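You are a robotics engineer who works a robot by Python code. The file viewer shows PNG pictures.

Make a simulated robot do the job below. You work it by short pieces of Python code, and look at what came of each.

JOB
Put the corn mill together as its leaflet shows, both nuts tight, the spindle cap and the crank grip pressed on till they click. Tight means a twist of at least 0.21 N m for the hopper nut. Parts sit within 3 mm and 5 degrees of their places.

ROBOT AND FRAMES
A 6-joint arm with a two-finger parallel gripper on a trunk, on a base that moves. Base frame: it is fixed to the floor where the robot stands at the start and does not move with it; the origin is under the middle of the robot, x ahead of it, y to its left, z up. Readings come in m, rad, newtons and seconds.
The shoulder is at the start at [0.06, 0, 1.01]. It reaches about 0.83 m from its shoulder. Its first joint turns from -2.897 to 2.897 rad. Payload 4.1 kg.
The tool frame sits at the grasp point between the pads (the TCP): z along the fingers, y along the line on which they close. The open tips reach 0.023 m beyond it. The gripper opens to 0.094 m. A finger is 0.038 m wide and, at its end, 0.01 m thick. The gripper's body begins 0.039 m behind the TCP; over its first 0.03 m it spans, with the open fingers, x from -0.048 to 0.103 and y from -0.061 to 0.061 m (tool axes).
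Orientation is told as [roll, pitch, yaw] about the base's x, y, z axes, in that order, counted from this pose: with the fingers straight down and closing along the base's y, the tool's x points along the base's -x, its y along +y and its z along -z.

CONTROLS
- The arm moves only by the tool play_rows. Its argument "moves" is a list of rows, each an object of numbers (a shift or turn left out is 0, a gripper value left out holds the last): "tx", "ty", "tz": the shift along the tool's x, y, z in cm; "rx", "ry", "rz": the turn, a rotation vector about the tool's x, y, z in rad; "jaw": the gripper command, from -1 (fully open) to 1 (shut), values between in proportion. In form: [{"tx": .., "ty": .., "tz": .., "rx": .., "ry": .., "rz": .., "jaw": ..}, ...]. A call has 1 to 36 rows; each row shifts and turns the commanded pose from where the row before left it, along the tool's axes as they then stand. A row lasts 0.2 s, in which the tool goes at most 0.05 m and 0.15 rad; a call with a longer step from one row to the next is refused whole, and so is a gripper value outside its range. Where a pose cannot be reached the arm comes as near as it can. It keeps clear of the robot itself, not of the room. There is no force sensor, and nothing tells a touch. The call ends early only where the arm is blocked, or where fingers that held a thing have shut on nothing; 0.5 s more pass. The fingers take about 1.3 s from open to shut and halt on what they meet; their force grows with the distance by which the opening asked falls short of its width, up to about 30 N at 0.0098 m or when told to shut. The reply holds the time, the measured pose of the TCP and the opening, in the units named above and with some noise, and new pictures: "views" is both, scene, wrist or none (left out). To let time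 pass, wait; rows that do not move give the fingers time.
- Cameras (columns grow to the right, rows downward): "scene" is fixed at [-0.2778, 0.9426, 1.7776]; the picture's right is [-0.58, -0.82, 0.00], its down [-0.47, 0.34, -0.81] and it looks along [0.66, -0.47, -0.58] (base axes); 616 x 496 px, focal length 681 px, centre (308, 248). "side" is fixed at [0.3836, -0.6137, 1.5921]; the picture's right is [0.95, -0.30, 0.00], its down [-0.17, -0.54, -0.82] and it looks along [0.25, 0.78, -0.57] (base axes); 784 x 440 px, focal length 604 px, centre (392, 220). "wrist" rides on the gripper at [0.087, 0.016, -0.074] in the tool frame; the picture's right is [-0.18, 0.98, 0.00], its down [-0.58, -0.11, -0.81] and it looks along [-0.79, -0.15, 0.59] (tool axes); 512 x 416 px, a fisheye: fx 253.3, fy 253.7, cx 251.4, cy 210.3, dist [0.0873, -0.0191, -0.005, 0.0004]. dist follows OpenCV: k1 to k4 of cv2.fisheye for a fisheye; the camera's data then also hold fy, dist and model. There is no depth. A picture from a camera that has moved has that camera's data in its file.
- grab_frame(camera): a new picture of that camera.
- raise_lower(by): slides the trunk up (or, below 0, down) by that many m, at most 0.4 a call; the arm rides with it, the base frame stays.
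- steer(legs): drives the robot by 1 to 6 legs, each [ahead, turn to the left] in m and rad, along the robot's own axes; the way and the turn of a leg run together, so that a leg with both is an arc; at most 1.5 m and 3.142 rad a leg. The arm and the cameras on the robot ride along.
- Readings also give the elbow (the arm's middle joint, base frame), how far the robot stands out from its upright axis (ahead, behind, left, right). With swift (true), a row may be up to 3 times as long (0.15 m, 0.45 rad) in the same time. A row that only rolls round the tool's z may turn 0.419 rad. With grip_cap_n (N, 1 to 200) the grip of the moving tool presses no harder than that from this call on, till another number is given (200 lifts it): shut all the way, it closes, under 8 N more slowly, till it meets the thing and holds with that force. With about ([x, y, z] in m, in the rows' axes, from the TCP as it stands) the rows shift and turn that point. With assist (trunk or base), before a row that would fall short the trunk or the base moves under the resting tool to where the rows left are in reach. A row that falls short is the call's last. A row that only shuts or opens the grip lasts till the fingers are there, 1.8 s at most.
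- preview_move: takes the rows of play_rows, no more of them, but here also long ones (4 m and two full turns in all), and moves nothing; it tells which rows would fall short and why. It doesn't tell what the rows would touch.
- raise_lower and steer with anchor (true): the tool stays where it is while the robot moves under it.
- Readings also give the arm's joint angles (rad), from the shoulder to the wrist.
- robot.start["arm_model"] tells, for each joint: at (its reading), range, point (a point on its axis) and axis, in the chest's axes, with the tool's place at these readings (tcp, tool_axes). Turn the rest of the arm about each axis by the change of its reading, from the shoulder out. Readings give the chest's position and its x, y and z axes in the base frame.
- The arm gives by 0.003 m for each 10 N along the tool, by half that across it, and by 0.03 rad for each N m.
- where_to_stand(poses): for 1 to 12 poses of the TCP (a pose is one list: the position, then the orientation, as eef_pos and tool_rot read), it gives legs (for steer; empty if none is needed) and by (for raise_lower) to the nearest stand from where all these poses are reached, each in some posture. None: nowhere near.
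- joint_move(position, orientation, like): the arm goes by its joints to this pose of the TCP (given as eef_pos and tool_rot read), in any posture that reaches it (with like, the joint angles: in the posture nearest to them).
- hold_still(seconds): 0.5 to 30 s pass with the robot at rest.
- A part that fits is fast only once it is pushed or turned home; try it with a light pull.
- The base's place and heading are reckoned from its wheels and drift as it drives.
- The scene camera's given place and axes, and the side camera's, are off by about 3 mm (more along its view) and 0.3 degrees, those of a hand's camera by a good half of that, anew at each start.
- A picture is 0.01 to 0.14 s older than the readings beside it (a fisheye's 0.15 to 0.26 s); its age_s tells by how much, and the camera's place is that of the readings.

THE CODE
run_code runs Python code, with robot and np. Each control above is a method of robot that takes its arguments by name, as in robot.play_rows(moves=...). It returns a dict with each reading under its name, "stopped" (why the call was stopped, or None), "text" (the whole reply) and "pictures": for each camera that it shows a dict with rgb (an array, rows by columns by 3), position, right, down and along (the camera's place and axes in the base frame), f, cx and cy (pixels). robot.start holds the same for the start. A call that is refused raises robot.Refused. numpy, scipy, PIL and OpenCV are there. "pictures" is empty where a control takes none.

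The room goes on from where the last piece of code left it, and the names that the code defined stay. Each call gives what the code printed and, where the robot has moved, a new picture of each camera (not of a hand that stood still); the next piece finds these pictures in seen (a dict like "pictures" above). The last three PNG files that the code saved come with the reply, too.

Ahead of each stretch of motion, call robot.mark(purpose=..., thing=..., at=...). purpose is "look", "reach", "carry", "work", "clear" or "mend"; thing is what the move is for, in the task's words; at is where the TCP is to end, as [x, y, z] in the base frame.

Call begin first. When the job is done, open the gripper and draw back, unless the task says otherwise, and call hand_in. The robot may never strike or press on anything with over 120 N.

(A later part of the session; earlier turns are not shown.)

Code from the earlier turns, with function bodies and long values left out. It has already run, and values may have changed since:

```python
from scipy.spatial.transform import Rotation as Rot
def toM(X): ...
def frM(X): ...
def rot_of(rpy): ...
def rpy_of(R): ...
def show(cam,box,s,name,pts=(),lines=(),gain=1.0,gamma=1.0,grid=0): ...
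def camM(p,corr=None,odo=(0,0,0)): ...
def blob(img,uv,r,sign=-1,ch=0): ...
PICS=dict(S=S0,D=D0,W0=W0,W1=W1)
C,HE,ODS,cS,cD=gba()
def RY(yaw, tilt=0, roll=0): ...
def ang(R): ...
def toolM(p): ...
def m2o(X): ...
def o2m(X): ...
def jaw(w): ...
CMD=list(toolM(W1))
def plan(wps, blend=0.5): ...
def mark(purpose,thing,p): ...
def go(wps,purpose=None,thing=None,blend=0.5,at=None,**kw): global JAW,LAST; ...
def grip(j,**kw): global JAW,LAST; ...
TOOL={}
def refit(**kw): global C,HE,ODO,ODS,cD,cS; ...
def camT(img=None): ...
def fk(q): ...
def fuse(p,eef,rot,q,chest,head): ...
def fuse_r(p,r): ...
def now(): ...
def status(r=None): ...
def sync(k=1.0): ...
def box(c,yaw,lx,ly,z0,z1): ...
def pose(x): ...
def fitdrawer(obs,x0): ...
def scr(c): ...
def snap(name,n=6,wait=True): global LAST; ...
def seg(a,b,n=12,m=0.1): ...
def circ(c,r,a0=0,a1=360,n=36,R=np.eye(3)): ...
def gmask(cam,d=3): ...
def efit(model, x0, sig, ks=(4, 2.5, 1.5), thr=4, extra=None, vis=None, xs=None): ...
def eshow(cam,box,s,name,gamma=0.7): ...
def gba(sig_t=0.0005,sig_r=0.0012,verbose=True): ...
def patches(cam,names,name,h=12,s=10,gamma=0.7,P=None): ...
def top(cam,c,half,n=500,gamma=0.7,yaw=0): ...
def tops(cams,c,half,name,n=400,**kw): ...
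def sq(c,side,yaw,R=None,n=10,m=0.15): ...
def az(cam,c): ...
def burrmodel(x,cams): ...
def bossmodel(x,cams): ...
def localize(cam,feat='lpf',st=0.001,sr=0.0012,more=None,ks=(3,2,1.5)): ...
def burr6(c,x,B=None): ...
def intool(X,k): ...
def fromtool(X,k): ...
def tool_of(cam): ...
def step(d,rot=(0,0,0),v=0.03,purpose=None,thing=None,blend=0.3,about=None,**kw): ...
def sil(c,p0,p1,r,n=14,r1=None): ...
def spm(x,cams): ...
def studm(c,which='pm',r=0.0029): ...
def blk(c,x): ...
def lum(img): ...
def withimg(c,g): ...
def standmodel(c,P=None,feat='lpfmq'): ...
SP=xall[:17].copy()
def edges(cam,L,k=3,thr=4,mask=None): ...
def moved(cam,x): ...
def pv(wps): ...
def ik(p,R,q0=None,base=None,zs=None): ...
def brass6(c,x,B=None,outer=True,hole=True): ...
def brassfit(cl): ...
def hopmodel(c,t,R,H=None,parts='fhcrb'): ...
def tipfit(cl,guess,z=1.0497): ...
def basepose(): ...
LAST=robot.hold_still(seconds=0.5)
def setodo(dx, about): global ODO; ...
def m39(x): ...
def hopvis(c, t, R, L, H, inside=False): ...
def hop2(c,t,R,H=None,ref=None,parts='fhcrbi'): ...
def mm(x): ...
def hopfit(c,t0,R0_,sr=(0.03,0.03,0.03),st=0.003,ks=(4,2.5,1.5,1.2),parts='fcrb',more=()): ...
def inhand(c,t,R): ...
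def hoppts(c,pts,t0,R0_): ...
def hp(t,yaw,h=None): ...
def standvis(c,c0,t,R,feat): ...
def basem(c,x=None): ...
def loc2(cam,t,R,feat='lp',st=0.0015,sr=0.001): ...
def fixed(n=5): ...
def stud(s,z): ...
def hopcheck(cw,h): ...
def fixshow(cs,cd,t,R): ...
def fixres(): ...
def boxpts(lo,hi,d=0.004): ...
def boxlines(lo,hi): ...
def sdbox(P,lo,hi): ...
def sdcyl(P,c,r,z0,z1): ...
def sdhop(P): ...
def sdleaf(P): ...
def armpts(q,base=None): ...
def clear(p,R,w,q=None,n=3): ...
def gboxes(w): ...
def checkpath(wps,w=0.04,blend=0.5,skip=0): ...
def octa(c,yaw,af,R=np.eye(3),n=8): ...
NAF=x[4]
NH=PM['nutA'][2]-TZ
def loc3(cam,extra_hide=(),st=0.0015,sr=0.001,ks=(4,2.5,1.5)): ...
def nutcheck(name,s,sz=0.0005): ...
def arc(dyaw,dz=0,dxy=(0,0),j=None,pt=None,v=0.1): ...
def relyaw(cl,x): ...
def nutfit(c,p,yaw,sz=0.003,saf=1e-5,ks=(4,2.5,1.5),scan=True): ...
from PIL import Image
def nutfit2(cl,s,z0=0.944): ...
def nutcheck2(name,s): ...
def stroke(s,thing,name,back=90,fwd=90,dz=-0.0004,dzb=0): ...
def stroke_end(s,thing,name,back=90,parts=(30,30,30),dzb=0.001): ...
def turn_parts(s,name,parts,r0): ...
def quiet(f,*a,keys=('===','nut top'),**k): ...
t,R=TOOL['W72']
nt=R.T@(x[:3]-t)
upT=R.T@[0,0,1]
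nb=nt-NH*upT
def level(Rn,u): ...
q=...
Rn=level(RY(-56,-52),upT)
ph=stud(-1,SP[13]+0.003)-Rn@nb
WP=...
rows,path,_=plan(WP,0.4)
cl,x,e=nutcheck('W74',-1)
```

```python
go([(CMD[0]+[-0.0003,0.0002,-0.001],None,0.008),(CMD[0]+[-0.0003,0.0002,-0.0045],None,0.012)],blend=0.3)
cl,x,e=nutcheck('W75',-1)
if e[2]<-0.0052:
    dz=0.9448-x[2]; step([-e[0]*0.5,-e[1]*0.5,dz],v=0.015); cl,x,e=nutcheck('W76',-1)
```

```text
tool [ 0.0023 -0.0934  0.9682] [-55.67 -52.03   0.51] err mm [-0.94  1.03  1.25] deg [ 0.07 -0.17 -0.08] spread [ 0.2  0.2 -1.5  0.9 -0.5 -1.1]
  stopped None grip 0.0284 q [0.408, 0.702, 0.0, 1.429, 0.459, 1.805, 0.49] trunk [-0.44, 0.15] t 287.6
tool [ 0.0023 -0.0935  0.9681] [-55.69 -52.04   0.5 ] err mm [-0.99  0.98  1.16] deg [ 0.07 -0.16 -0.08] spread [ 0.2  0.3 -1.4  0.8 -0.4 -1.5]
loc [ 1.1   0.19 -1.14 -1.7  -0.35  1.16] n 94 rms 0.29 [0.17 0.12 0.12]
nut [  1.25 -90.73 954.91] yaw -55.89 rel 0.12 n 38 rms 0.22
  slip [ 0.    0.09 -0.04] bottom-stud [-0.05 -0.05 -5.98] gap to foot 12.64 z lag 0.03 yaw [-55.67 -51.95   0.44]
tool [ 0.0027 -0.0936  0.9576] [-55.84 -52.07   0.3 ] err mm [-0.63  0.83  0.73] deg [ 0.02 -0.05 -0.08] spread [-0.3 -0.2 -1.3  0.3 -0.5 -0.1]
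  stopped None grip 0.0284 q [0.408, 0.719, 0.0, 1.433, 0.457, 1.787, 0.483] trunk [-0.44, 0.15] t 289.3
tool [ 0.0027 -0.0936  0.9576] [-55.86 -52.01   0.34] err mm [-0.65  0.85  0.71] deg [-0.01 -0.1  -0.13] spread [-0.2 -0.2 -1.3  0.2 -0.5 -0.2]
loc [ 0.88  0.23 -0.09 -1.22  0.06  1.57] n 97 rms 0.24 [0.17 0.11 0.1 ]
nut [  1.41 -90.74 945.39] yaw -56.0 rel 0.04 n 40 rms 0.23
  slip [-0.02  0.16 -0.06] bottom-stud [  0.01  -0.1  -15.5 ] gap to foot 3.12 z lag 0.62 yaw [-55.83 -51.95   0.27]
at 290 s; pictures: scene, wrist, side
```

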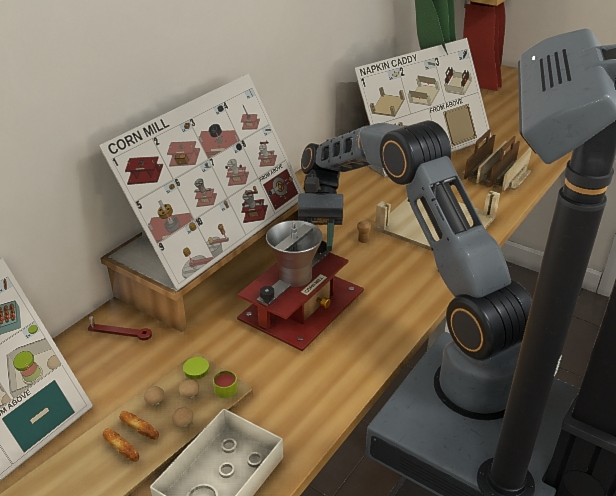

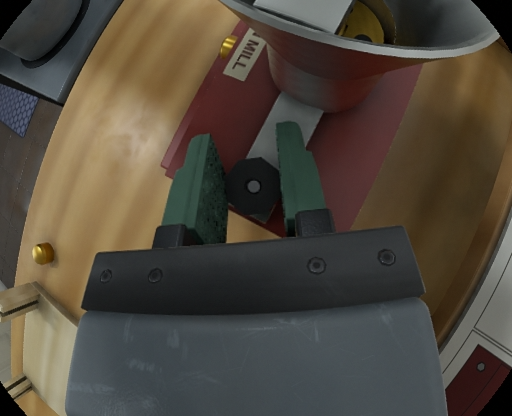

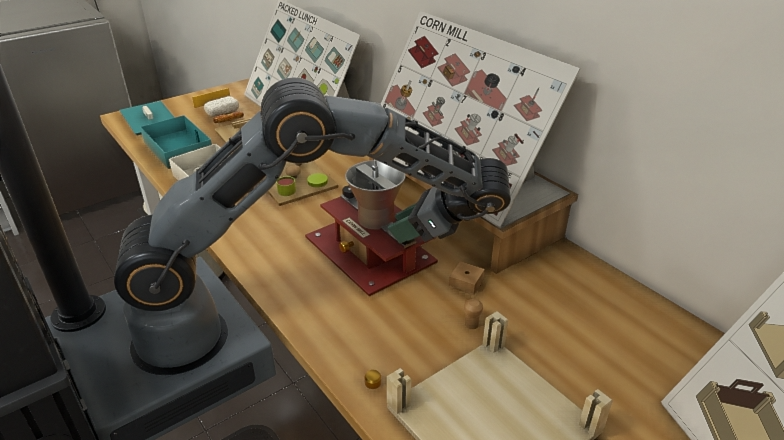

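```python
mark('work','second hopper nut',CMD[0]); go(arc(-90,-0.0007),blend=0.4); cl,x=quiet(nutcheck2,'W77',-1); rl=relyaw(cl,x); print(rl); TOT=90
def stroke1(s,thing,name,rl,end_yaw,dzb=0.0002):
    back=90+float(np.clip(rl*0.7,-2,2))
    mark('work',thing,CMD[0]); grip(jaw(0.04))
    go(arc(back,dzb),blend=0.4); grip(1)
    fwd=ang(CMD[1])[0]-end_yaw
    go(arc(-fwd,-0.0003),blend=0.4)
    cl,x=nutcheck2(name,s); r1=relyaw(cl,x); t,R=tool_of(cl); lag=np.degrees(Rot.from_matrix(R@CMD[1].T).as_rotvec()[2]); print('=== rel',round(r1,2),'lag',round(lag,2),'err',((t-CMD[0])*1000).round(1)); return r1,lag,fwd
for i in range(2):
    rl,lag,f=quiet(stroke1,-1,'second hopper nut','W78_%d'%i,rl,-146); TOT+=f
print(TOT)
```

```text
tool [-0.0024 -0.0928  0.9575] [-145.89  -52.21    0.19] err mm [-0.64  1.16  1.33] deg [ 0.09 -0.1  -0.04] spread [ 0.  -1.3 -0.8  0.9 -0.7 -0. ]
  stopped None grip 0.0284 q [0.534, 0.213, 0.0, 2.258, 1.417, 0.803, 0.887] trunk [-0.44, 0.15] t 292.8
   W77 nut top 945.06 in hand [0.01 0.1  0.06] G z-foot 4.69 grip None
[]
-0.05545761294823137
   W78_0 nut top 944.92 in hand [ 1.6   0.06 -0.53] G z-foot 2.94 grip None
=== rel -0.21 lag 0.07 err [-0.3  0.5 -0.6]
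['  stopped None grip 0.0285 q [0.532, 0.216, 0.0, 2.258, 1.414, 0.799, 0.892] trunk [-0.44, 0.15] t 300.8']
   W78_1 nut top 944.47 in hand [ 0.54  0.08 -1.41] G z-foot 2.78 grip None
=== rel -0.76 lag -0.2 err [ 0.7  1.3 -0.7]
['  stopped None grip 0.0288 q [0.527, 0.215, 0.0, 2.262, 1.429, 0.794, 0.88] trunk [-0.44, 0.15] t 309.1']
269.98
at 310 s; pictures: scene, wrist, side
```

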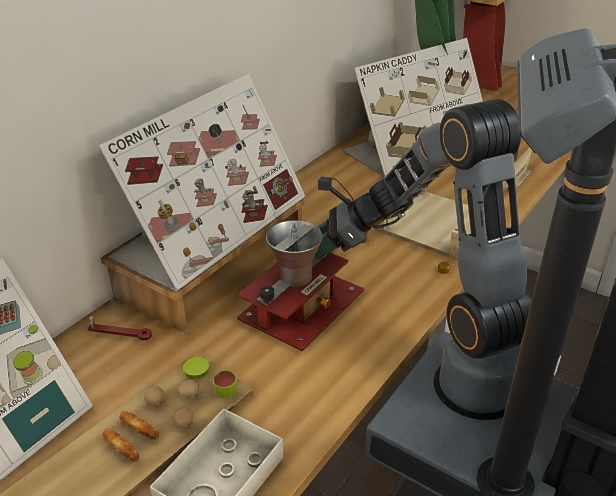

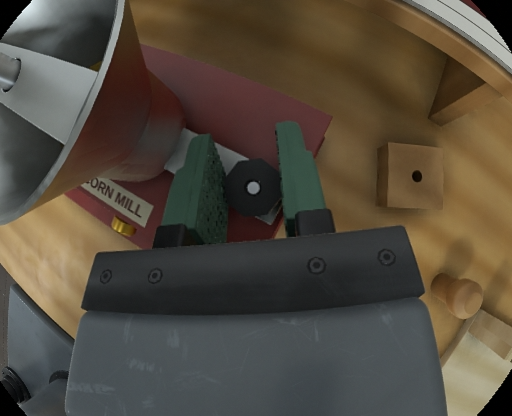

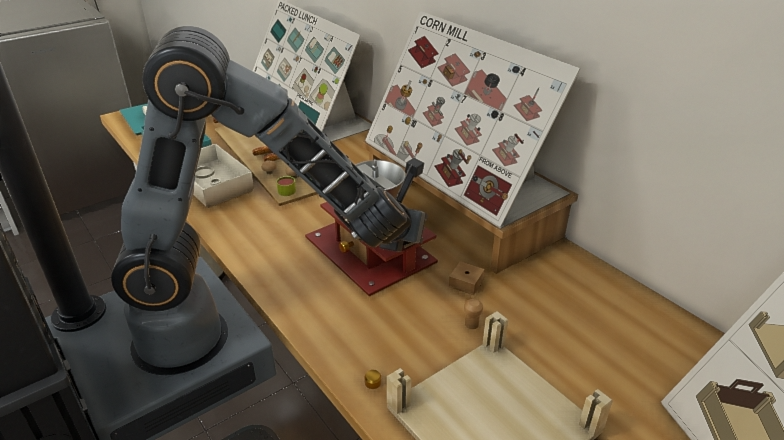

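```python
for i in range(2,6):
    rl0=rl; rl,lag,f=quiet(stroke1,-1,'second hopper nut','W78_%d'%i,rl,-146,0.0003); TOT+=f
    if lag>0.6 or rl>3: break
print(TOT)
```

```text
W78_2 nut top 944.11 in hand [ 0.4   0.06 -0.78] G z-foot 2.92 grip None
=== rel -0.07 lag -0.09 err [ 0.6  1.1 -0.5]
['  stopped None grip 0.0285 q [0.529, 0.215, 0.0, 2.262, 1.424, 0.798, 0.885] trunk [-0.44, 0.15] t 317.9']
   W78_3 nut top 943.37 in hand [-0.96 -0.01 -0.48] G z-foot 3.43 grip None
=== rel 0.39 lag -0.33 err [ 0.9  1.5 -0. ]
['  stopped None grip 0.0288 q [0.527, 0.213, 0.0, 2.262, 1.426, 0.794, 0.887] trunk [-0.44, 0.15] t 325.9']
   W78_4 nut top 943.23 in hand [-2.26  0.04  0.49] G z-foot 4.92 grip None
=== rel -0.63 lag -0.32 err [0.9 1.6 1.5]
['  stopped None grip 0.0285 q [0.527, 0.209, 0.0, 2.262, 1.426, 0.794, 0.887] trunk [-0.44, 0.15] t 334.3']
   W78_5 nut top 943.01 in hand [-2.98  0.1  -0.71] G z-foot 4.54 grip None
=== rel -1.04 lag -0.37 err [2.  2.3 1.1]
['  stopped None grip 0.0285 q [0.525, 0.211, 0.0, 2.26, 1.429, 0.794, 0.888] trunk [-0.44, 0.15] t 342.2']
629.24
at 343 s; pictures: scene, wrist, side
```

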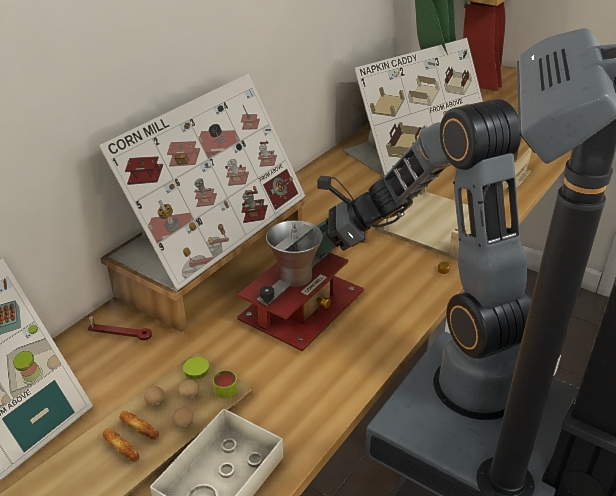

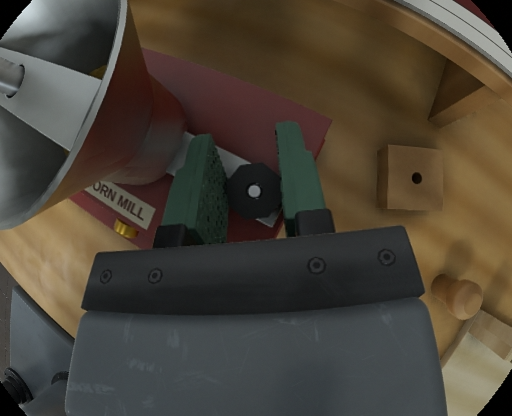

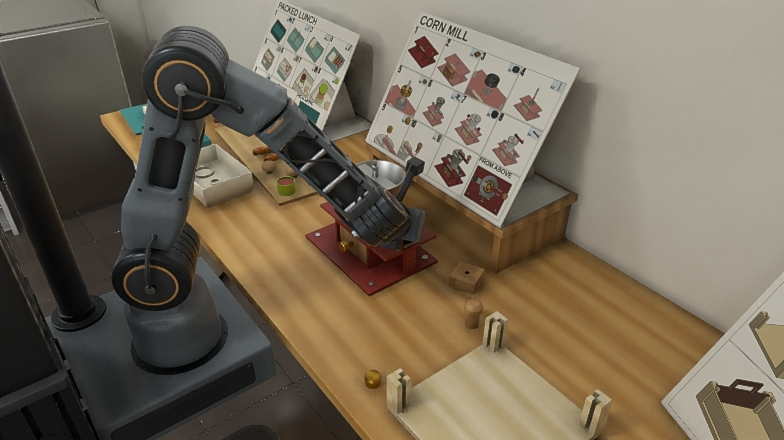

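```python
ERR=np.array([0.002,0.0023,0.0011])
def backswing(thing,rl,dzb):
    back=90+float(np.clip(rl*0.7,-2,2))
    mark('work',thing,CMD[0]); grip(jaw(0.04))
    c=0.6*ERR; CMD[0]=CMD[0]+c
    go(arc(back,dzb-c[2],dxy=-c[:2]),blend=0.4); grip(1)
def fwdturn(s,name,fwd):
    global ERR
    go(arc(-fwd,-0.0003*fwd/90),blend=0.4)
    cl,x=nutcheck2(name,s); r1=relyaw(cl,x); t,R=tool_of(cl); lag=np.degrees(Rot.from_matrix(R@CMD[1].T).as_rotvec()[2]); ERR=t-CMD[0]; print('=== rel',round(r1,2),'lag',round(lag,2),'nut yaw',round(np.degrees(x[3]),1),'err',(ERR*1000).round(1)); return r1,lag,fwd
def stroke1(s,thing,name,rl,end_yaw,dzb=0.0002):
    backswing(thing,rl,dzb); return fwdturn(s,name,ang(CMD[1])[0]-end_yaw)
for i in range(6,10):
    rl0=rl; rl,lag,f=quiet(stroke1,-1,'second hopper nut','W78_%d'%i,rl,-146,0.0002); TOT+=f
    if lag>0.5 or rl>3: break
print(TOT)
```

```text
W78_6 nut top 942.78 in hand [-1.64  0.07  0.2 ] G z-foot 3.8 grip None
=== rel -0.24 lag -0.46 nut yaw -146.9 err [0.8 1.4 0.4]
['  stopped None grip 0.0286 q [0.527, 0.211, 0.0, 2.264, 1.431, 0.792, 0.885] trunk [-0.44, 0.15] t 350.2']
   W78_7 nut top 942.26 in hand [-1.51  0.05  0.08] G z-foot 3.12 grip None
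=== rel -0.81 lag -0.17 nut yaw -147.2 err [ 0.8  1.5 -0.2]
['  stopped None grip 0.0284 q [0.529, 0.215, 0.0, 2.264, 1.431, 0.798, 0.878] trunk [-0.44, 0.15] t 358.4']
   W78_8 nut top 942.37 in hand [-1.22  0.1   0.61] G z-foot 3.32 grip None
=== rel -0.77 lag -0.31 nut yaw -147.2 err [0.2 1.1 0.1]
['  stopped None grip 0.0284 q [0.531, 0.213, 0.0, 2.265, 1.435, 0.796, 0.873] trunk [-0.44, 0.15] t 366.9']
   W78_9 nut top 942.06 in hand [-2.01  0.15  1.39] G z-foot 4.1 grip None
=== rel -0.7 lag 0.04 nut yaw -146.8 err [0.1 1.  1. ]
['  stopped None grip 0.0284 q [0.532, 0.213, 0.0, 2.264, 1.428, 0.801, 0.874] trunk [-0.44, 0.15] t 375.3']
987.24
at 376 s; pictures: scene, wrist, side
```

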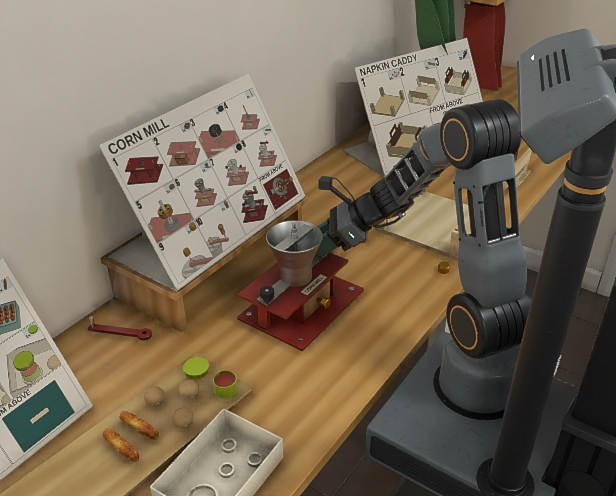

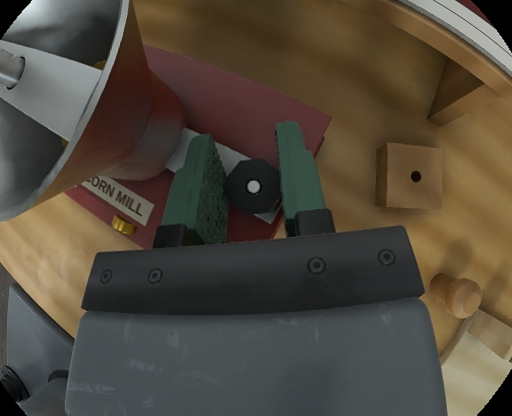

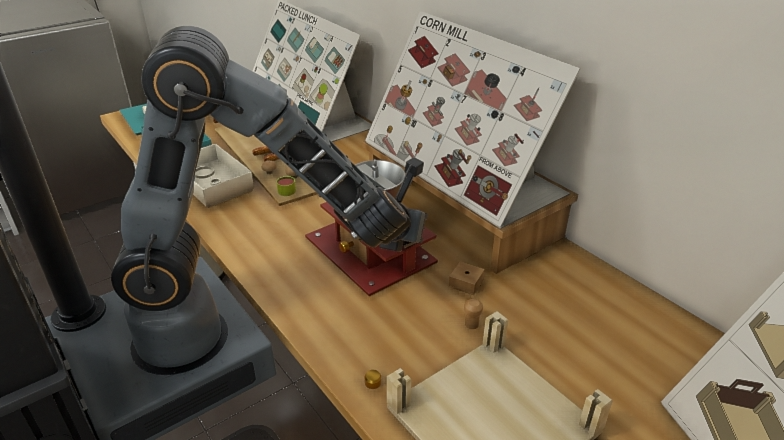

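```python
quiet(backswing,'second hopper nut',rl,0.0001)
rl,lag,f=quiet(fwdturn,-1,'W79a',ang(CMD[1])[0]+116); TOT+=f
if lag<0.5 and rl<2.5:
    rl,lag,f=quiet(fwdturn,-1,'W79b',30); TOT+=f
print(TOT)
```

```text
['  stopped None grip 0.0286 q [0.41, 0.712, 0.0, 1.449, 0.464, 1.775, 0.485] trunk [-0.44, 0.15] t 381.3']
   W79a nut top 941.14 in hand [-2.91 -0.08  1.07] G z-foot 3.7 grip None
=== rel -0.66 lag -0.05 nut yaw -116.9 err [0.3 1.9 0.7]
['  stopped None grip 0.0286 q [0.567, 0.393, 0.0, 1.991, 1.026, 1.171, 0.829] trunk [-0.44, 0.15] t 383.7']
   W79b nut top 941.32 in hand [-2.61  0.07  0.9 ] G z-foot 3.54 grip None
=== rel -1.01 lag 0.12 nut yaw -147.1 err [0.7 1.5 0.7]
['  stopped None grip 0.0286 q [0.532, 0.216, 0.0, 2.26, 1.428, 0.803, 0.873] trunk [-0.44, 0.15] t 385.7']
1076.75
at 386 s; pictures: scene, wrist, side
```

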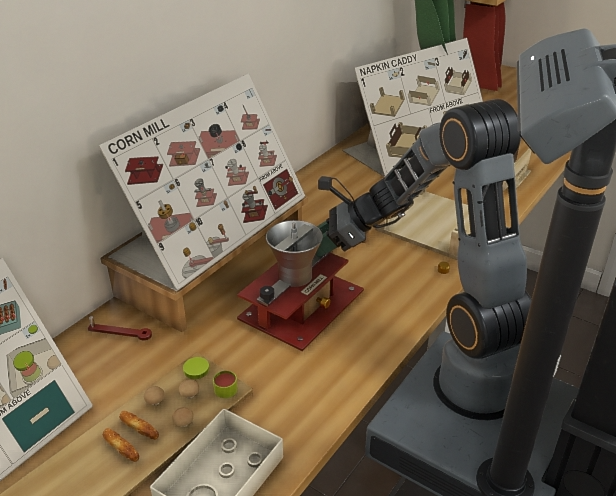

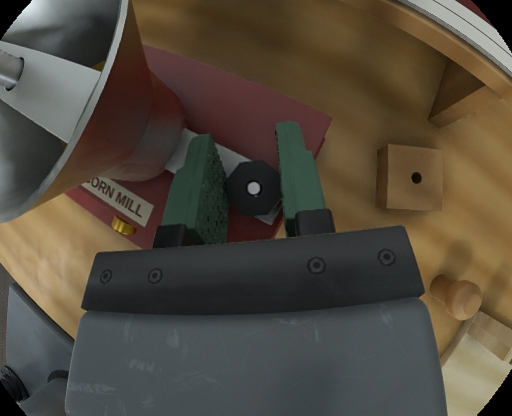

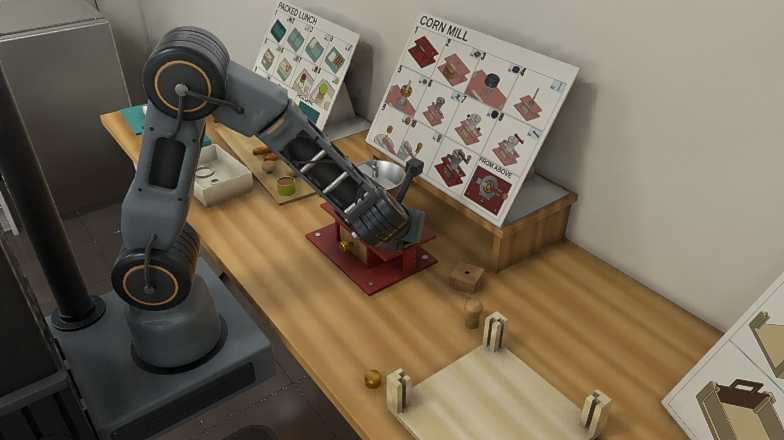

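```python
quiet(backswing,'second hopper nut',rl,0.0)
cl,x=quiet(nutcheck2,'W80a',-1); t,R=tool_of(cl); lag0=np.degrees(Rot.from_matrix(R@CMD[1].T).as_rotvec()[2]); print('start rel',relyaw(cl,x),'lag',lag0)
rl,lag,f=quiet(fwdturn,-1,'W80b',28); TOT+=f
print(TOT)
```

```text
['  stopped None grip 0.0284 q [0.414, 0.714, 0.0, 1.445, 0.464, 1.773, 0.485] trunk [-0.44, 0.15] t 391.4']
   W80a nut top 941.44 in hand [-2.02  0.16  1.95] G z-foot 3.83 grip None
[]
start rel 0.4744544346050077 lag 0.021047130557072313
   W80b nut top 940.77 in hand [-2.   -0.07  2.53] G z-foot 3.51 grip None
=== rel 3.76 lag 0.49 nut yaw -80.6 err [0.1 0.1 0.7]
['  stopped None grip 0.0288 q [0.508, 0.581, 0.0, 1.677, 0.712, 1.524, 0.684] trunk [-0.44, 0.15] t 393.4']
1104.75
at 394 s; pictures: scene, wrist, side
```

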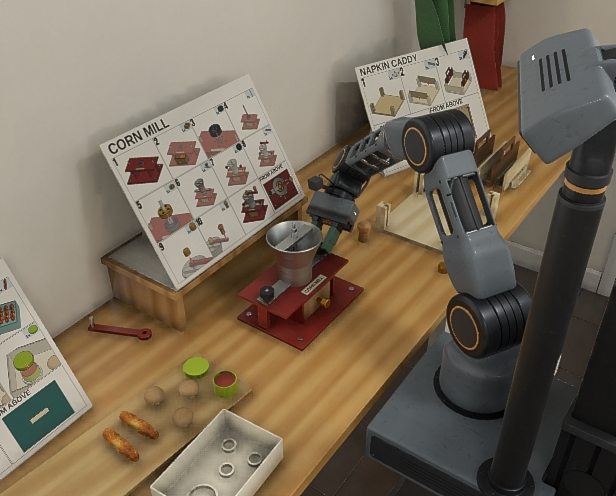

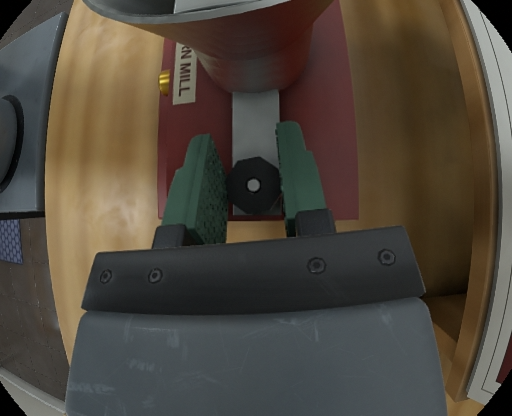

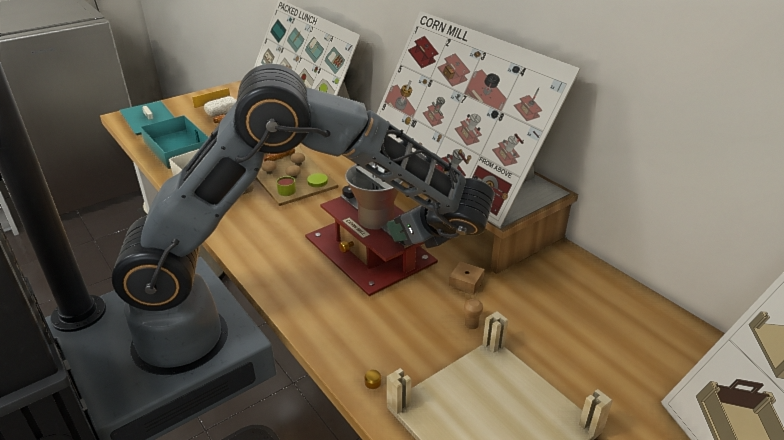

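```python
rl,lag,f=fwdturn(-1,'W80c',8); TOT+=f
```

```text
tool [ 0.0009 -0.0945  0.9571] [-92.   -52.28   0.46] err mm [-0.36  0.73  1.85] deg [ 0.19 -0.16  0.51] spread [-0.7 -1.2  0.5 -0.7  0.6  0.9]
  stopped None grip 0.0288 q [0.529, 0.539, 0.0, 1.752, 0.787, 1.442, 0.731] trunk [-0.44, 0.15] t 394.7
tool [ 0.0009 -0.0944  0.957 ] [-92.21 -52.28   0.43] err mm [-0.32  0.8   1.81] deg [ 0.2  -0.14  0.33] spread [-0.7 -1.3  0.5 -0.7  0.9  0.7]
loc [ 0.35 -0.06 -0.98 -1.15 -0.31  1.41] n 109 rms 0.26 [0.15 0.12 0.09]
nut [  1.11 -90.78 941.63] yaw -81.37 rel 11.1 n 39 rms 0.2
   W80c nut top 941.63 in hand [-1.67  0.04  1.66] G z-foot 3.58 grip None
=== rel 11.1 lag 0.41 nut yaw -81.4 err [0.  0.6 0.8]
at 395 s; pictures: scene, wrist, side
```

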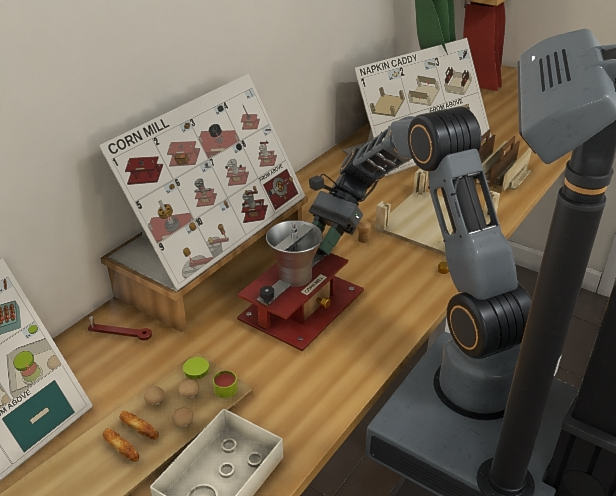

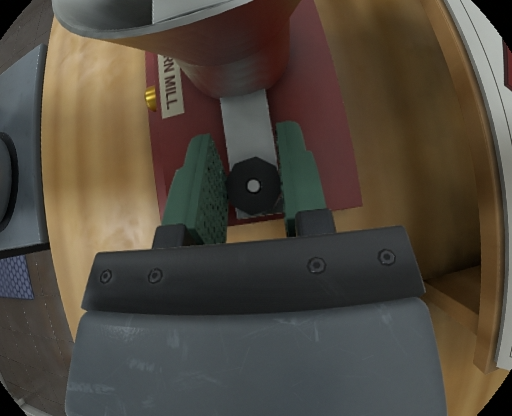

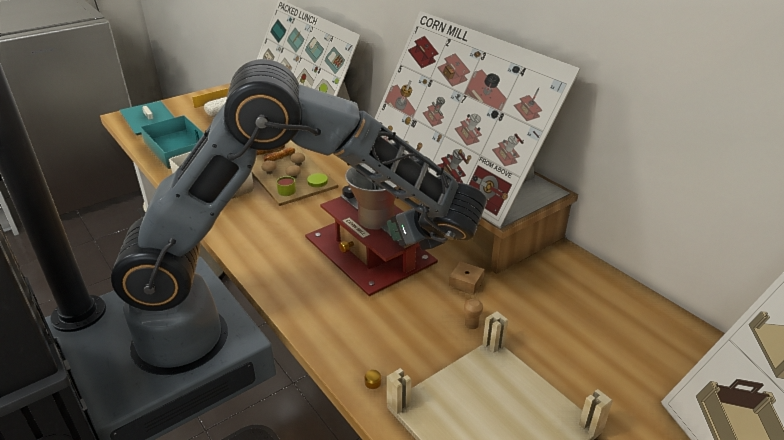

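```python
print(LAST['text'])
def jq(n=12):
    return np.mean([robot.grab_frame(camera='wrist')['joint angles'] for _ in range(n)],0)
qa=np.array(LAST['joint angles']); Ra_=TOOL['W80c'][1]
grip(jaw(0.04),grip_cap_n=200); cl,x=nutcheck2('W81',-1); t,R=tool_of(cl); print('lag',np.degrees(Rot.from_matrix(R@CMD[1].T).as_rotvec()),'spring',np.degrees(Rot.from_matrix(TOOL['W81'][1]@Ra_.T).as_rotvec()),np.array(LAST['joint angles'])-qa)
names=['W68a','W68b','W69b','W70','W80a','W80b','W80c','W81']
ims=[]
for k in names:
    a=np.clip(np.array(PICS[k]['rgb'],float),0,255)
    im=Image.fromarray((255*(a/255)**0.6).astype(np.uint8)).crop((163,105,343,245)).resize((450,350),Image.BICUBIC); ims.append(np.array(im))
Image.fromarray(np.vstack([np.hstack(ims[:4]),np.hstack(ims[4:])])).save('a.png')
```

```text
time_s: 395.2
eef_pos: [0.6855, 0.224, 0.9568]
tool_rot: [0.009, 0.912, -1.283]
grip_width: 0.0287
joint angles: [0.529, 0.538, 0.0, 1.754, 0.789, 1.44, 0.733]
elbow: [0.4518, 0.1432, 1.2604]
trunk travel left (down, up): [-0.44, 0.15]
robot x, y, heading: [0.207, 0.1598, 0.326]
stands out: [0.52, 0.261, 0.303, 0.298]
chest position: [0.2078, 0.163, 1.0113]
chest axes: [[0.9458, 0.3247, 0.0001], [-0.3247, 0.9458, -0.0002], [-0.0001, 0.0002, 1.0]]
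tool [-0.0008 -0.095   0.9551] [-92.67 -52.3    0.37] err mm [-2.01  0.29 -0.12] deg [ 0.22 -0.1  -0.08] spread [ 1.1 -1.2 -0.8  0.1  0.8  1. ]
  stopped None grip 0.0401 q [0.532, 0.536, 0.0, 1.763, 0.792, 1.433, 0.731] trunk [-0.44, 0.15] t 395.9
tool [-0.0007 -0.0949  0.9555] [-92.62 -52.29   0.47] err mm [-1.87  0.34  0.23] deg [ 0.2  -0.17 -0.12] spread [ 1.1 -1.2 -0.8  0.2  0.8  1.6]
loc [ 1.03 -0.55 -0.4  -1.05  0.03 -0.03] n 113 rms 0.28 [0.16 0.13 0.09]
nut [  1.32 -90.95 941.82] yaw -81.23 rel 11.77 n 56 rms 0.17
   W81 nut top 941.82 in hand [-0.26  1.07  1.56] G z-foot 2.58 grip None
lag [ 0.1429 -0.1653 -0.1228] spring [ 0.0019 -0.0248 -0.4467] [ 0.003 -0.004  0.     0.009  0.003 -0.007 -0.002]
at 396 s; pictures: scene, wrist, side, a.png
```

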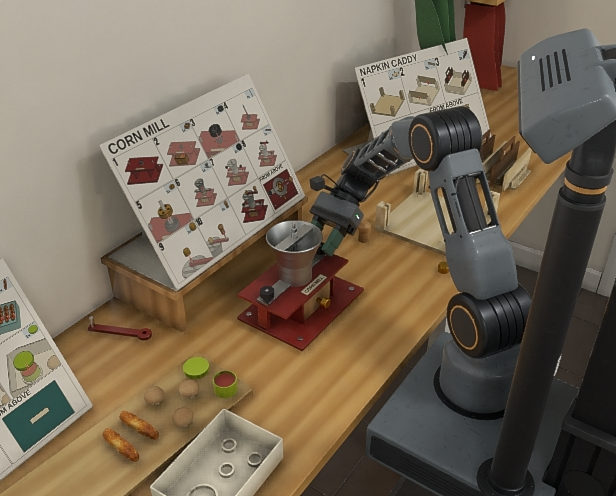

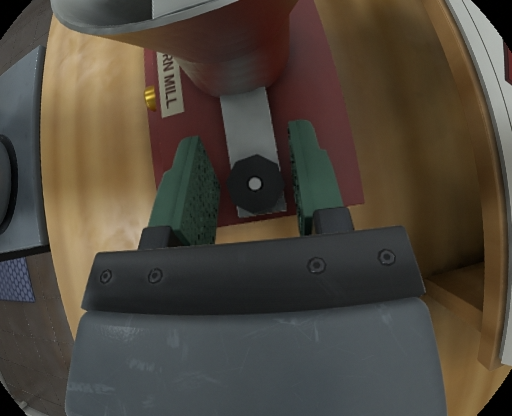

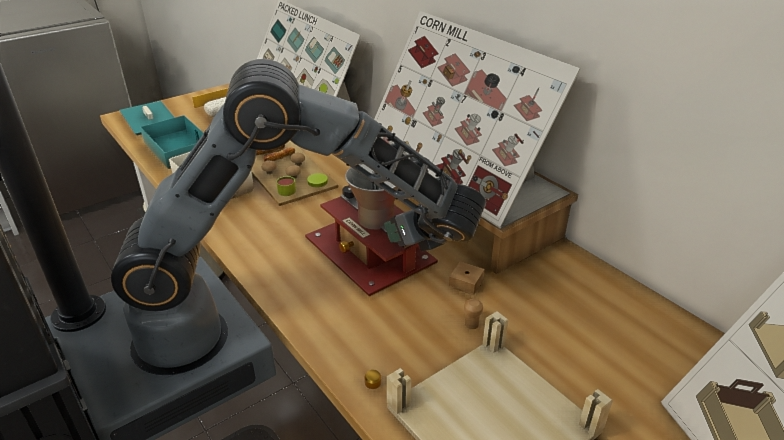

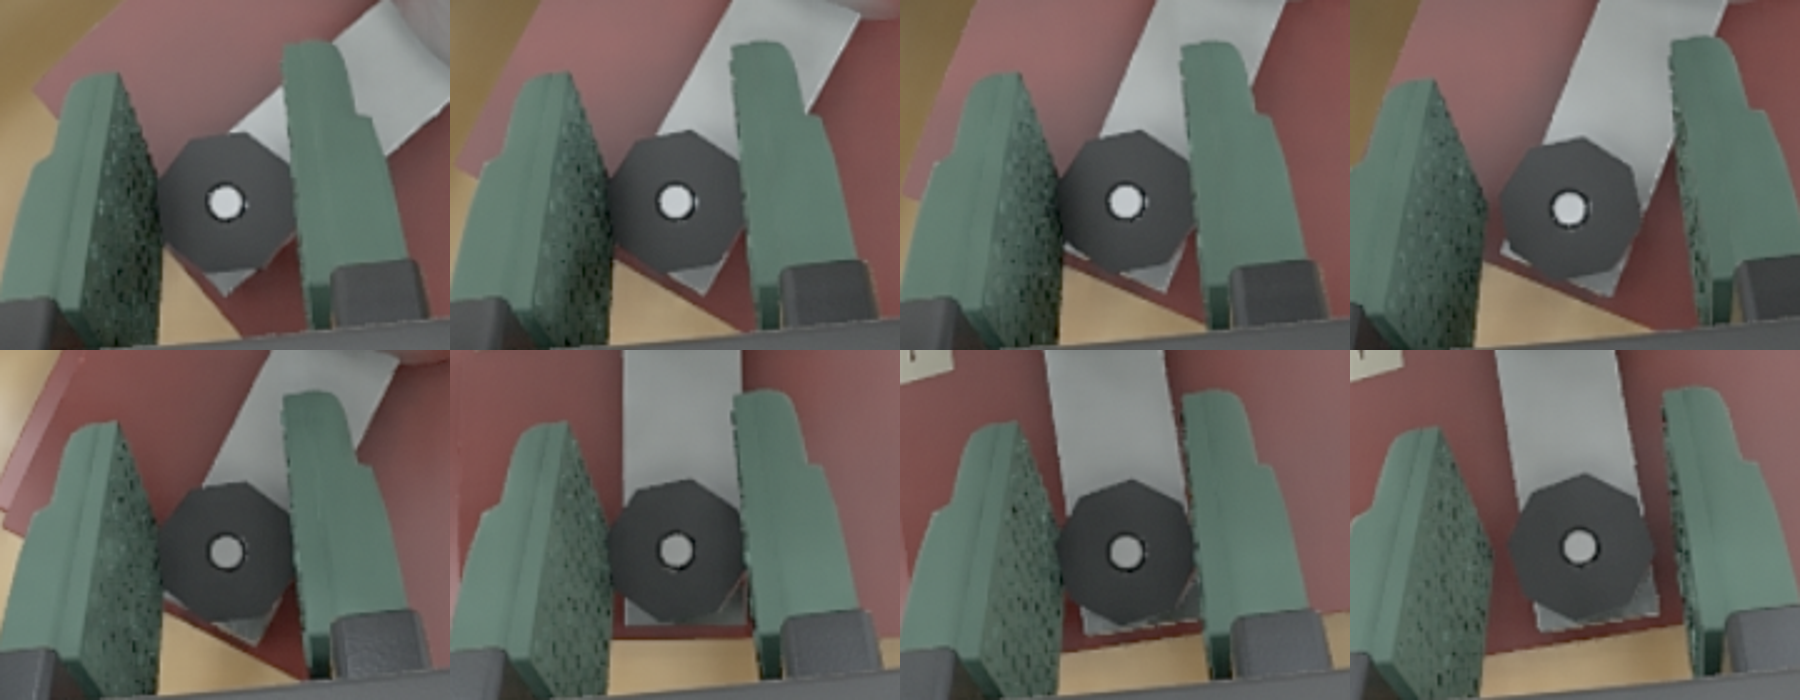

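```python
mark('work','second hopper nut',CMD[0])
go(arc(12.5,-0.0004,dxy=(0.0005,0)),blend=0.3); grip(1)
cl,x=nutcheck2('W82a',-1); t,R=tool_of(cl); lag0=np.degrees(Rot.from_matrix(R@CMD[1].T).as_rotvec()[2]); print('start rel',relyaw(cl,x),'lag',lag0)
rl,lag,f=fwdturn(-1,'W82b',10)
```

```text
tool [ 0.0027 -0.0948  0.9561] [-80.23 -52.09   0.48] err mm [0.21 0.35 1.22] deg [ 0.04 -0.16 -0.24] spread [-2.3 -1.3  0.5 -2.5  0.1  1.5]
  stopped None grip 0.0401 q [0.496, 0.604, 0.0, 1.641, 0.679, 1.562, 0.665] trunk [-0.44, 0.15] t 397.6
tool [ 0.0027 -0.0948  0.956 ] [-80.28 -52.15   0.49] err mm [0.23 0.36 1.15] deg [ 0.1  -0.16 -0.29] spread [-2.2 -1.3  0.5 -2.5  0.1  1.6]
  stopped None grip 0.0287 q [0.496, 0.604, 0.0, 1.641, 0.679, 1.562, 0.665] trunk [-0.44, 0.15] t 398.4
tool [ 0.0027 -0.0948  0.956 ] [-80.28 -52.15   0.49] err mm [0.23 0.36 1.15] deg [ 0.1  -0.16 -0.29] spread [-2.2 -1.3  0.5 -2.5  0.1  1.6]
loc [-0.49 -0.36 -0.87  0.26  0.24  0.94] n 102 rms 0.24 [0.17 0.16 0.12]
nut [  1.25 -90.96 941.46] yaw -81.09 rel -0.48 n 40 rms 0.26
   W82a nut top 941.46 in hand [-0.83  0.11  1.49] G z-foot 2.64 grip None
start rel -0.4824242880473406 lag -0.23926355451755638
tool [ 0.001  -0.0948  0.9556] [-89.49 -52.1    0.49] err mm [-0.91  0.41  0.79] deg [ 0.03 -0.17  0.5 ] spread [-0.3 -1.3  0.  -0.6  0.4  1.9]
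  stopped None grip 0.0289 q [0.522, 0.553, 0.0, 1.728, 0.761, 1.466, 0.719] trunk [-0.44, 0.15] t 400.0
tool [ 0.0009 -0.095   0.9556] [-89.75 -52.09   0.44] err mm [-0.93  0.25  0.78] deg [ 0.01 -0.14  0.27] spread [-0.3 -1.3  0.  -0.5 -0.2  1.9]
loc [ 0.45 -0.42 -0.28 -0.54 -0.06  1.55] n 104 rms 0.24 [0.16 0.15 0.11]
nut [  1.05 -90.78 941.17] yaw -82.43 rel 7.58 n 40 rms 0.19
   W82b nut top 941.17 in hand [-0.89  0.02  2.16] G z-foot 2.8 grip None
=== rel 7.58 lag 0.36 nut yaw -82.4 err [-0.5 -0.2  0.5]
at 400 s; pictures: scene, wrist, side
```

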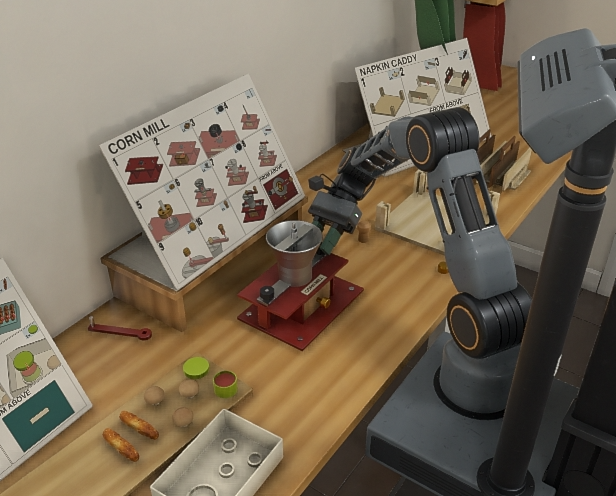

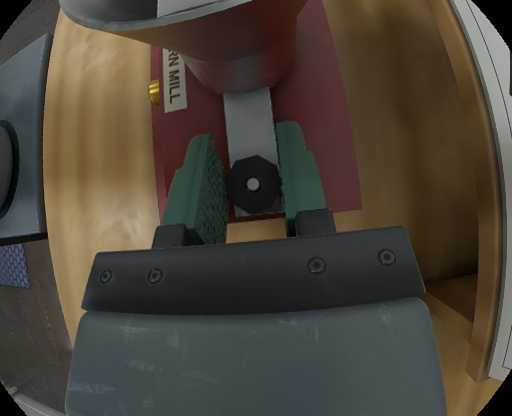

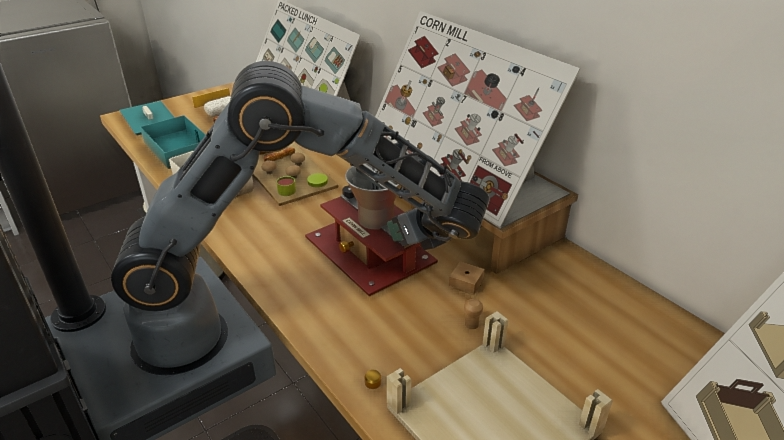

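```python
Ra_=TOOL['W82b'][1]
mark('clear','second hopper nut',CMD[0]); grip(jaw(0.045)); cl,x=nutcheck2('W83',-1); print('spring',np.degrees(Rot.from_matrix(TOOL['W83'][1]@Ra_.T).as_rotvec()))
hub=np.array([0.182,0.259,0.86])
for k,c in C.items():
    uv=c.proj(hub+[0.03,0.015,0])
    if c.img.shape[1]==512 and 5<uv[0]<507 and 5<uv[1]<411 and not gmask(c)[int(uv[1]),int(uv[0])]: print(k,uv.round(),np.linalg.norm(c.t-hub).round(3),c.t.round(2),end='; ')
sc,sd=fixed(10); C['S83']=sc; C['D83']=sd; show(sc,(75,300,175,355),10,'a.png',gamma=0.7)
```

```text
tool [ 0.0017 -0.0948  0.9569] [-90.2  -52.11   0.41] err mm [-0.13  0.45  2.11] deg [ 0.04 -0.12 -0.14] spread [-1.7 -1.3 -0.4 -1.7 -0.1  1.5]
  stopped None grip 0.0451 q [0.524, 0.548, 0.0, 1.733, 0.766, 1.461, 0.724] trunk [-0.44, 0.15] t 401.2
tool [ 0.0015 -0.0948  0.9569] [-90.23 -52.11   0.41] err mm [-0.33  0.43  2.11] deg [ 0.03 -0.12 -0.18] spread [-1.7 -1.3 -0.4 -2.  -0.4  1.8]
loc [-0.16 -0.41 -0.47 -1.46  0.09  0.59] n 112 rms 0.28 [0.16 0.13 0.1 ]
nut [  1.38 -90.96 942.14] yaw -81.84 rel 8.67 n 58 rms 0.23
   W83 nut top 942.14 in hand [-1.19  0.33  2.05] G z-foot 3.94 grip None
spring [ 0.0203  0.0197 -0.452 ]
W8 [433. 297.] 0.512 [-0.26  0.02  0.97]; W8b [433. 297.] 0.512 [-0.26  0.02  0.97]; W8c [434. 297.] 0.512 [-0.26  0.02  0.97]; W9 [451. 285.] 0.451 [-0.18  0.02  0.97]; W13 [457. 201.] 0.41 [-0.08  0.02  1.06]; W14 [460. 214.] 0.4 [-0.08  0.02  1.04]; W15 [460. 216.] 0.401 [-0.09  0.02  1.03]; W16 [464. 216.] 0.399 [-0.08  0.02  1.03]; W17 [467. 224.] 0.393 [-0.08  0.02  1.02]; W18 [463. 224.] 0.556 [-0.01 -0.21  1.08]; W21 [459. 218.] 0.562 [-0.01 -0.21  1.09]; W22 [439. 172.] 0.443 [-0.08  0.02  1.12]; W23 [441. 175.] 0.439 [-0.08  0.02  1.11]; W24 [447. 185.] 0.427 [-0.08  0.02  1.09]; W25 [447.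 183.] 0.426 [-0.08  0.02  1.09]; W30 [385.  14.] 0.465 [ 0.02 -0.01  1.2 ]; W40 [447. 317.] 0.682 [ 0.07 -0.39  1.04]; W41 [452. 330.] 0.683 [ 0.08 -0.4   1.01]; W42 [452. 332.] 0.682 [ 0.08 -0.4   1.01]; W43 [448. 316.] 0.688 [ 0.07 -0.39  1.05]; W45 [188. 189.] 0.502 [-0.09 -0.08  1.1 ]; W46 [186. 191.] 0.5 [-0.09 -0.08  1.1 ]; W47 [182. 198.] 0.491 [-0.09 -0.08  1.08]; W51 [ 50. 167.] 0.35 [-0.02  0.09  1.09]; W51b [ 50. 167.] 0.35 [-0.02  0.09  1.09]; W52 [ 45. 166.] 0.344 [-0.02  0.09  1.08]; W53 [ 41. 165.] 0.339 [-0.02  0.09  1.07]; W54 [ 37. 165.] 0.336 [-0.02  0.09  1.07]; W55 [ 37. 165.] 0.336 [-0.02  0.09  1.07]; W57a [ 38. 164.] 0.337 [-0.02  0.09  1.07]; W58a [ 38. 165.] 0.336 [-0.02  0.09  1.07]; W59a [ 39. 166.] 0.337 [-0.02  0.09  1.07]; W60a [ 39. 157.] 0.337 [-0.02  0.09  1.07]; W61a [ 40. 157.] 0.337 [-0.02  0.08  1.07]; W62a [ 38. 156.] 0.335 [-0.02  0.09  1.07]; W63a [ 38. 163.] 0.336 [-0.02  0.09  1.07]; W63b [ 52. 281.] 0.332 [-0.02  0.1   1.07]; W64a [ 38. 167.] 0.336 [-0.02  0.09  1.07]; W64b [ 52. 284.] 0.332 [-0.02  0.1   1.07]; W65a [ 37. 163.] 0.336 [-0.02  0.09  1.07]; W65b [ 38. 236.] 0.333 [-0.02  0.09  1.07]; W65c [ 60. 304.] 0.331 [-0.02  0.1   1.07]; W66a [ 38. 165.] 0.336 [-0.02  0.09  1.07]; W66b [ 51. 282.] 0.332 [-0.02  0.1   1.07]; W67a [ 39. 160.] 0.336 [-0.02  0.09  1.07]; W67b [ 49. 277.] 0.331 [-0.02  0.1   1.07]; W68a [ 38. 163.] 0.336 [-0.02  0.09  1.07]; W68b [ 40. 242.] 0.334 [-0.02  0.09  1.07]; W69b [ 46. 268.] 0.332 [-0.02  0.09  1.07]; W70 [ 47. 272.] 0.334 [-0.02  0.09  1.07];
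at 402 s; pictures: scene, wrist, side, a.png
```

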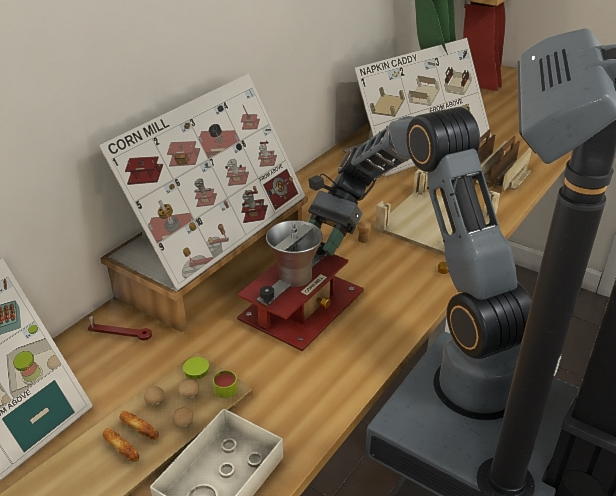

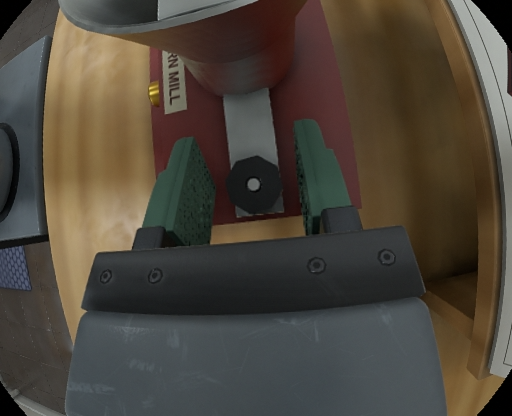

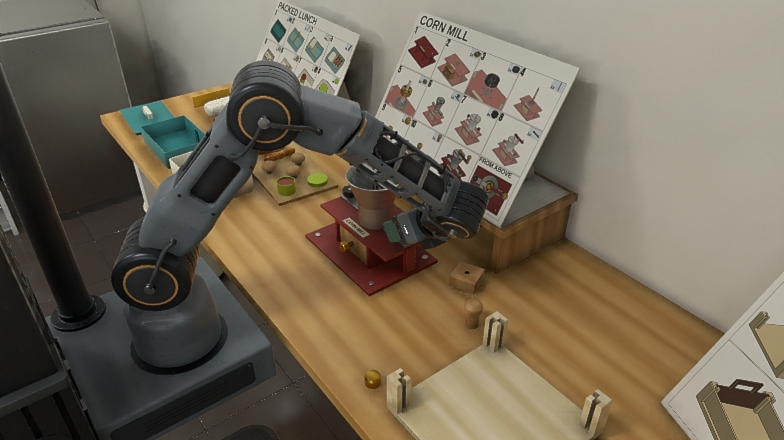

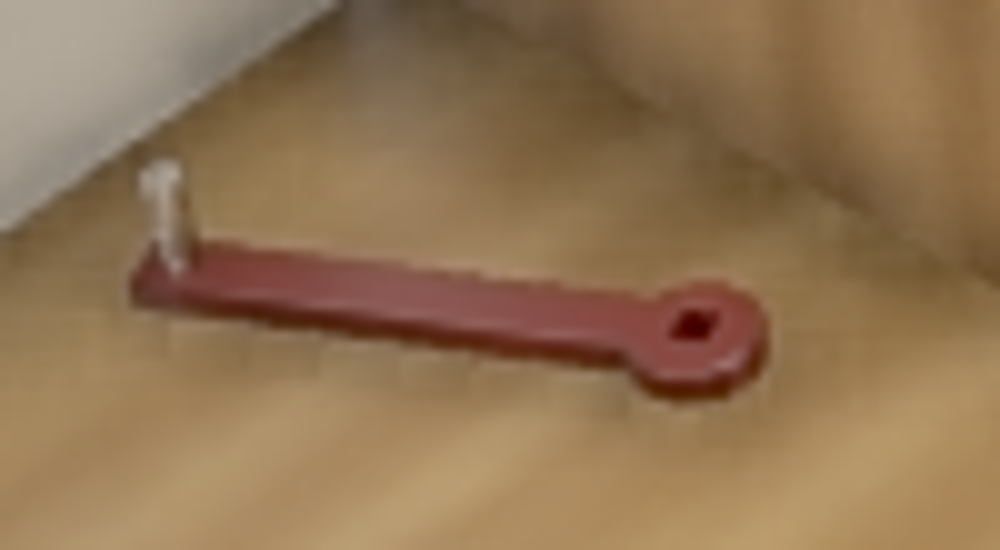

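```python
def crops(keys,c,hw,hh,s,name,gamma=0.7,lines=(),cols=3):
    ims=[]
    for k in keys:
        cam=C[k] if isinstance(k,str) else k; u,v=cam.proj(np.array(c)).round().astype(int); show(cam,(u-hw,v-hh,u+hw,v+hh),s,'_t.png',gamma=gamma,lines=lines); ims.append(np.array(Image.open('_t.png').convert('RGB')))
    while len(ims)%cols: ims.append(ims[0]*0)
    import os; os.remove('_t.png')
    Image.fromarray(np.vstack([np.hstack(ims[i:i+cols]) for i in range(0,len(ims),cols)])).save(name)
crops(['W13','W17','W24','W30','W46','W51','W55','W65c','W70'],hub+[0.04,0.02,0],50,35,6,'a.png')
sd=C['D83']; show(sd,(420,110,540,220),9,'b.png',gamma=0.9)
print(list(C.keys()))
```

```text
['S', 'D', 'W0', 'W1', 'W2', 'W3', 'W4', 'W5', 'W6', 'W7', 'W8', 'W8b', 'W8c', 'W9', 'W10', 'W11', 'W12', 'W13', 'W14', 'W15', 'W16', 'W17', 'W18', 'W19', 'W20', 'W21', 'W22', 'W23', 'W24', 'W25', 'W26', 'W27', 'W28', 'W29', 'W30', 'W31', 'W32', 'W33', 'W34', 'W35', 'W36', 'W37', 'W38', 'W39', 'W40', 'W41', 'W42', 'W43', 'W44', 'W45', 'W46', 'W47', 'W48', 'W49', 'W50', 'W51', 'W51b', 'W52', 'W53', 'W54', 'W55', 'W56', 'W57a', 'W57b', 'W58a', 'W58b', 'W59a', 'W59b', 'W60a', 'W60b', 'W61a', 'W61b', 'W62a', 'W62b', 'W63a', 'W63b', 'W63c', 'W63d', 'W64a', 'W64b', 'W64c', 'W64d', 'W65a', 'W65b', 'W65c', 'W65d', 'W65e', 'W65f', 'W66a', 'W66b', 'W66c', 'W66d', 'W67a', 'W67b', 'W67c', 'W67d', 'W68a', 'W68b', 'W69b', 'W70', 'W71', 'W72', 'W73', 'W74', 'W75', 'W76', 'W77', 'W78_0', 'W78_1', 'W78_2', 'W78_3', 'W78_4', 'W78_5', 'W78_6', 'W78_7', 'W78_8', 'W78_9', 'W79a', 'W79b', 'W80a', 'W80b', 'W80c', 'W81', 'W82a', 'W82b', 'W83', 'S83', 'D83']
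at 402 s; pictures: a.png, b.png
```

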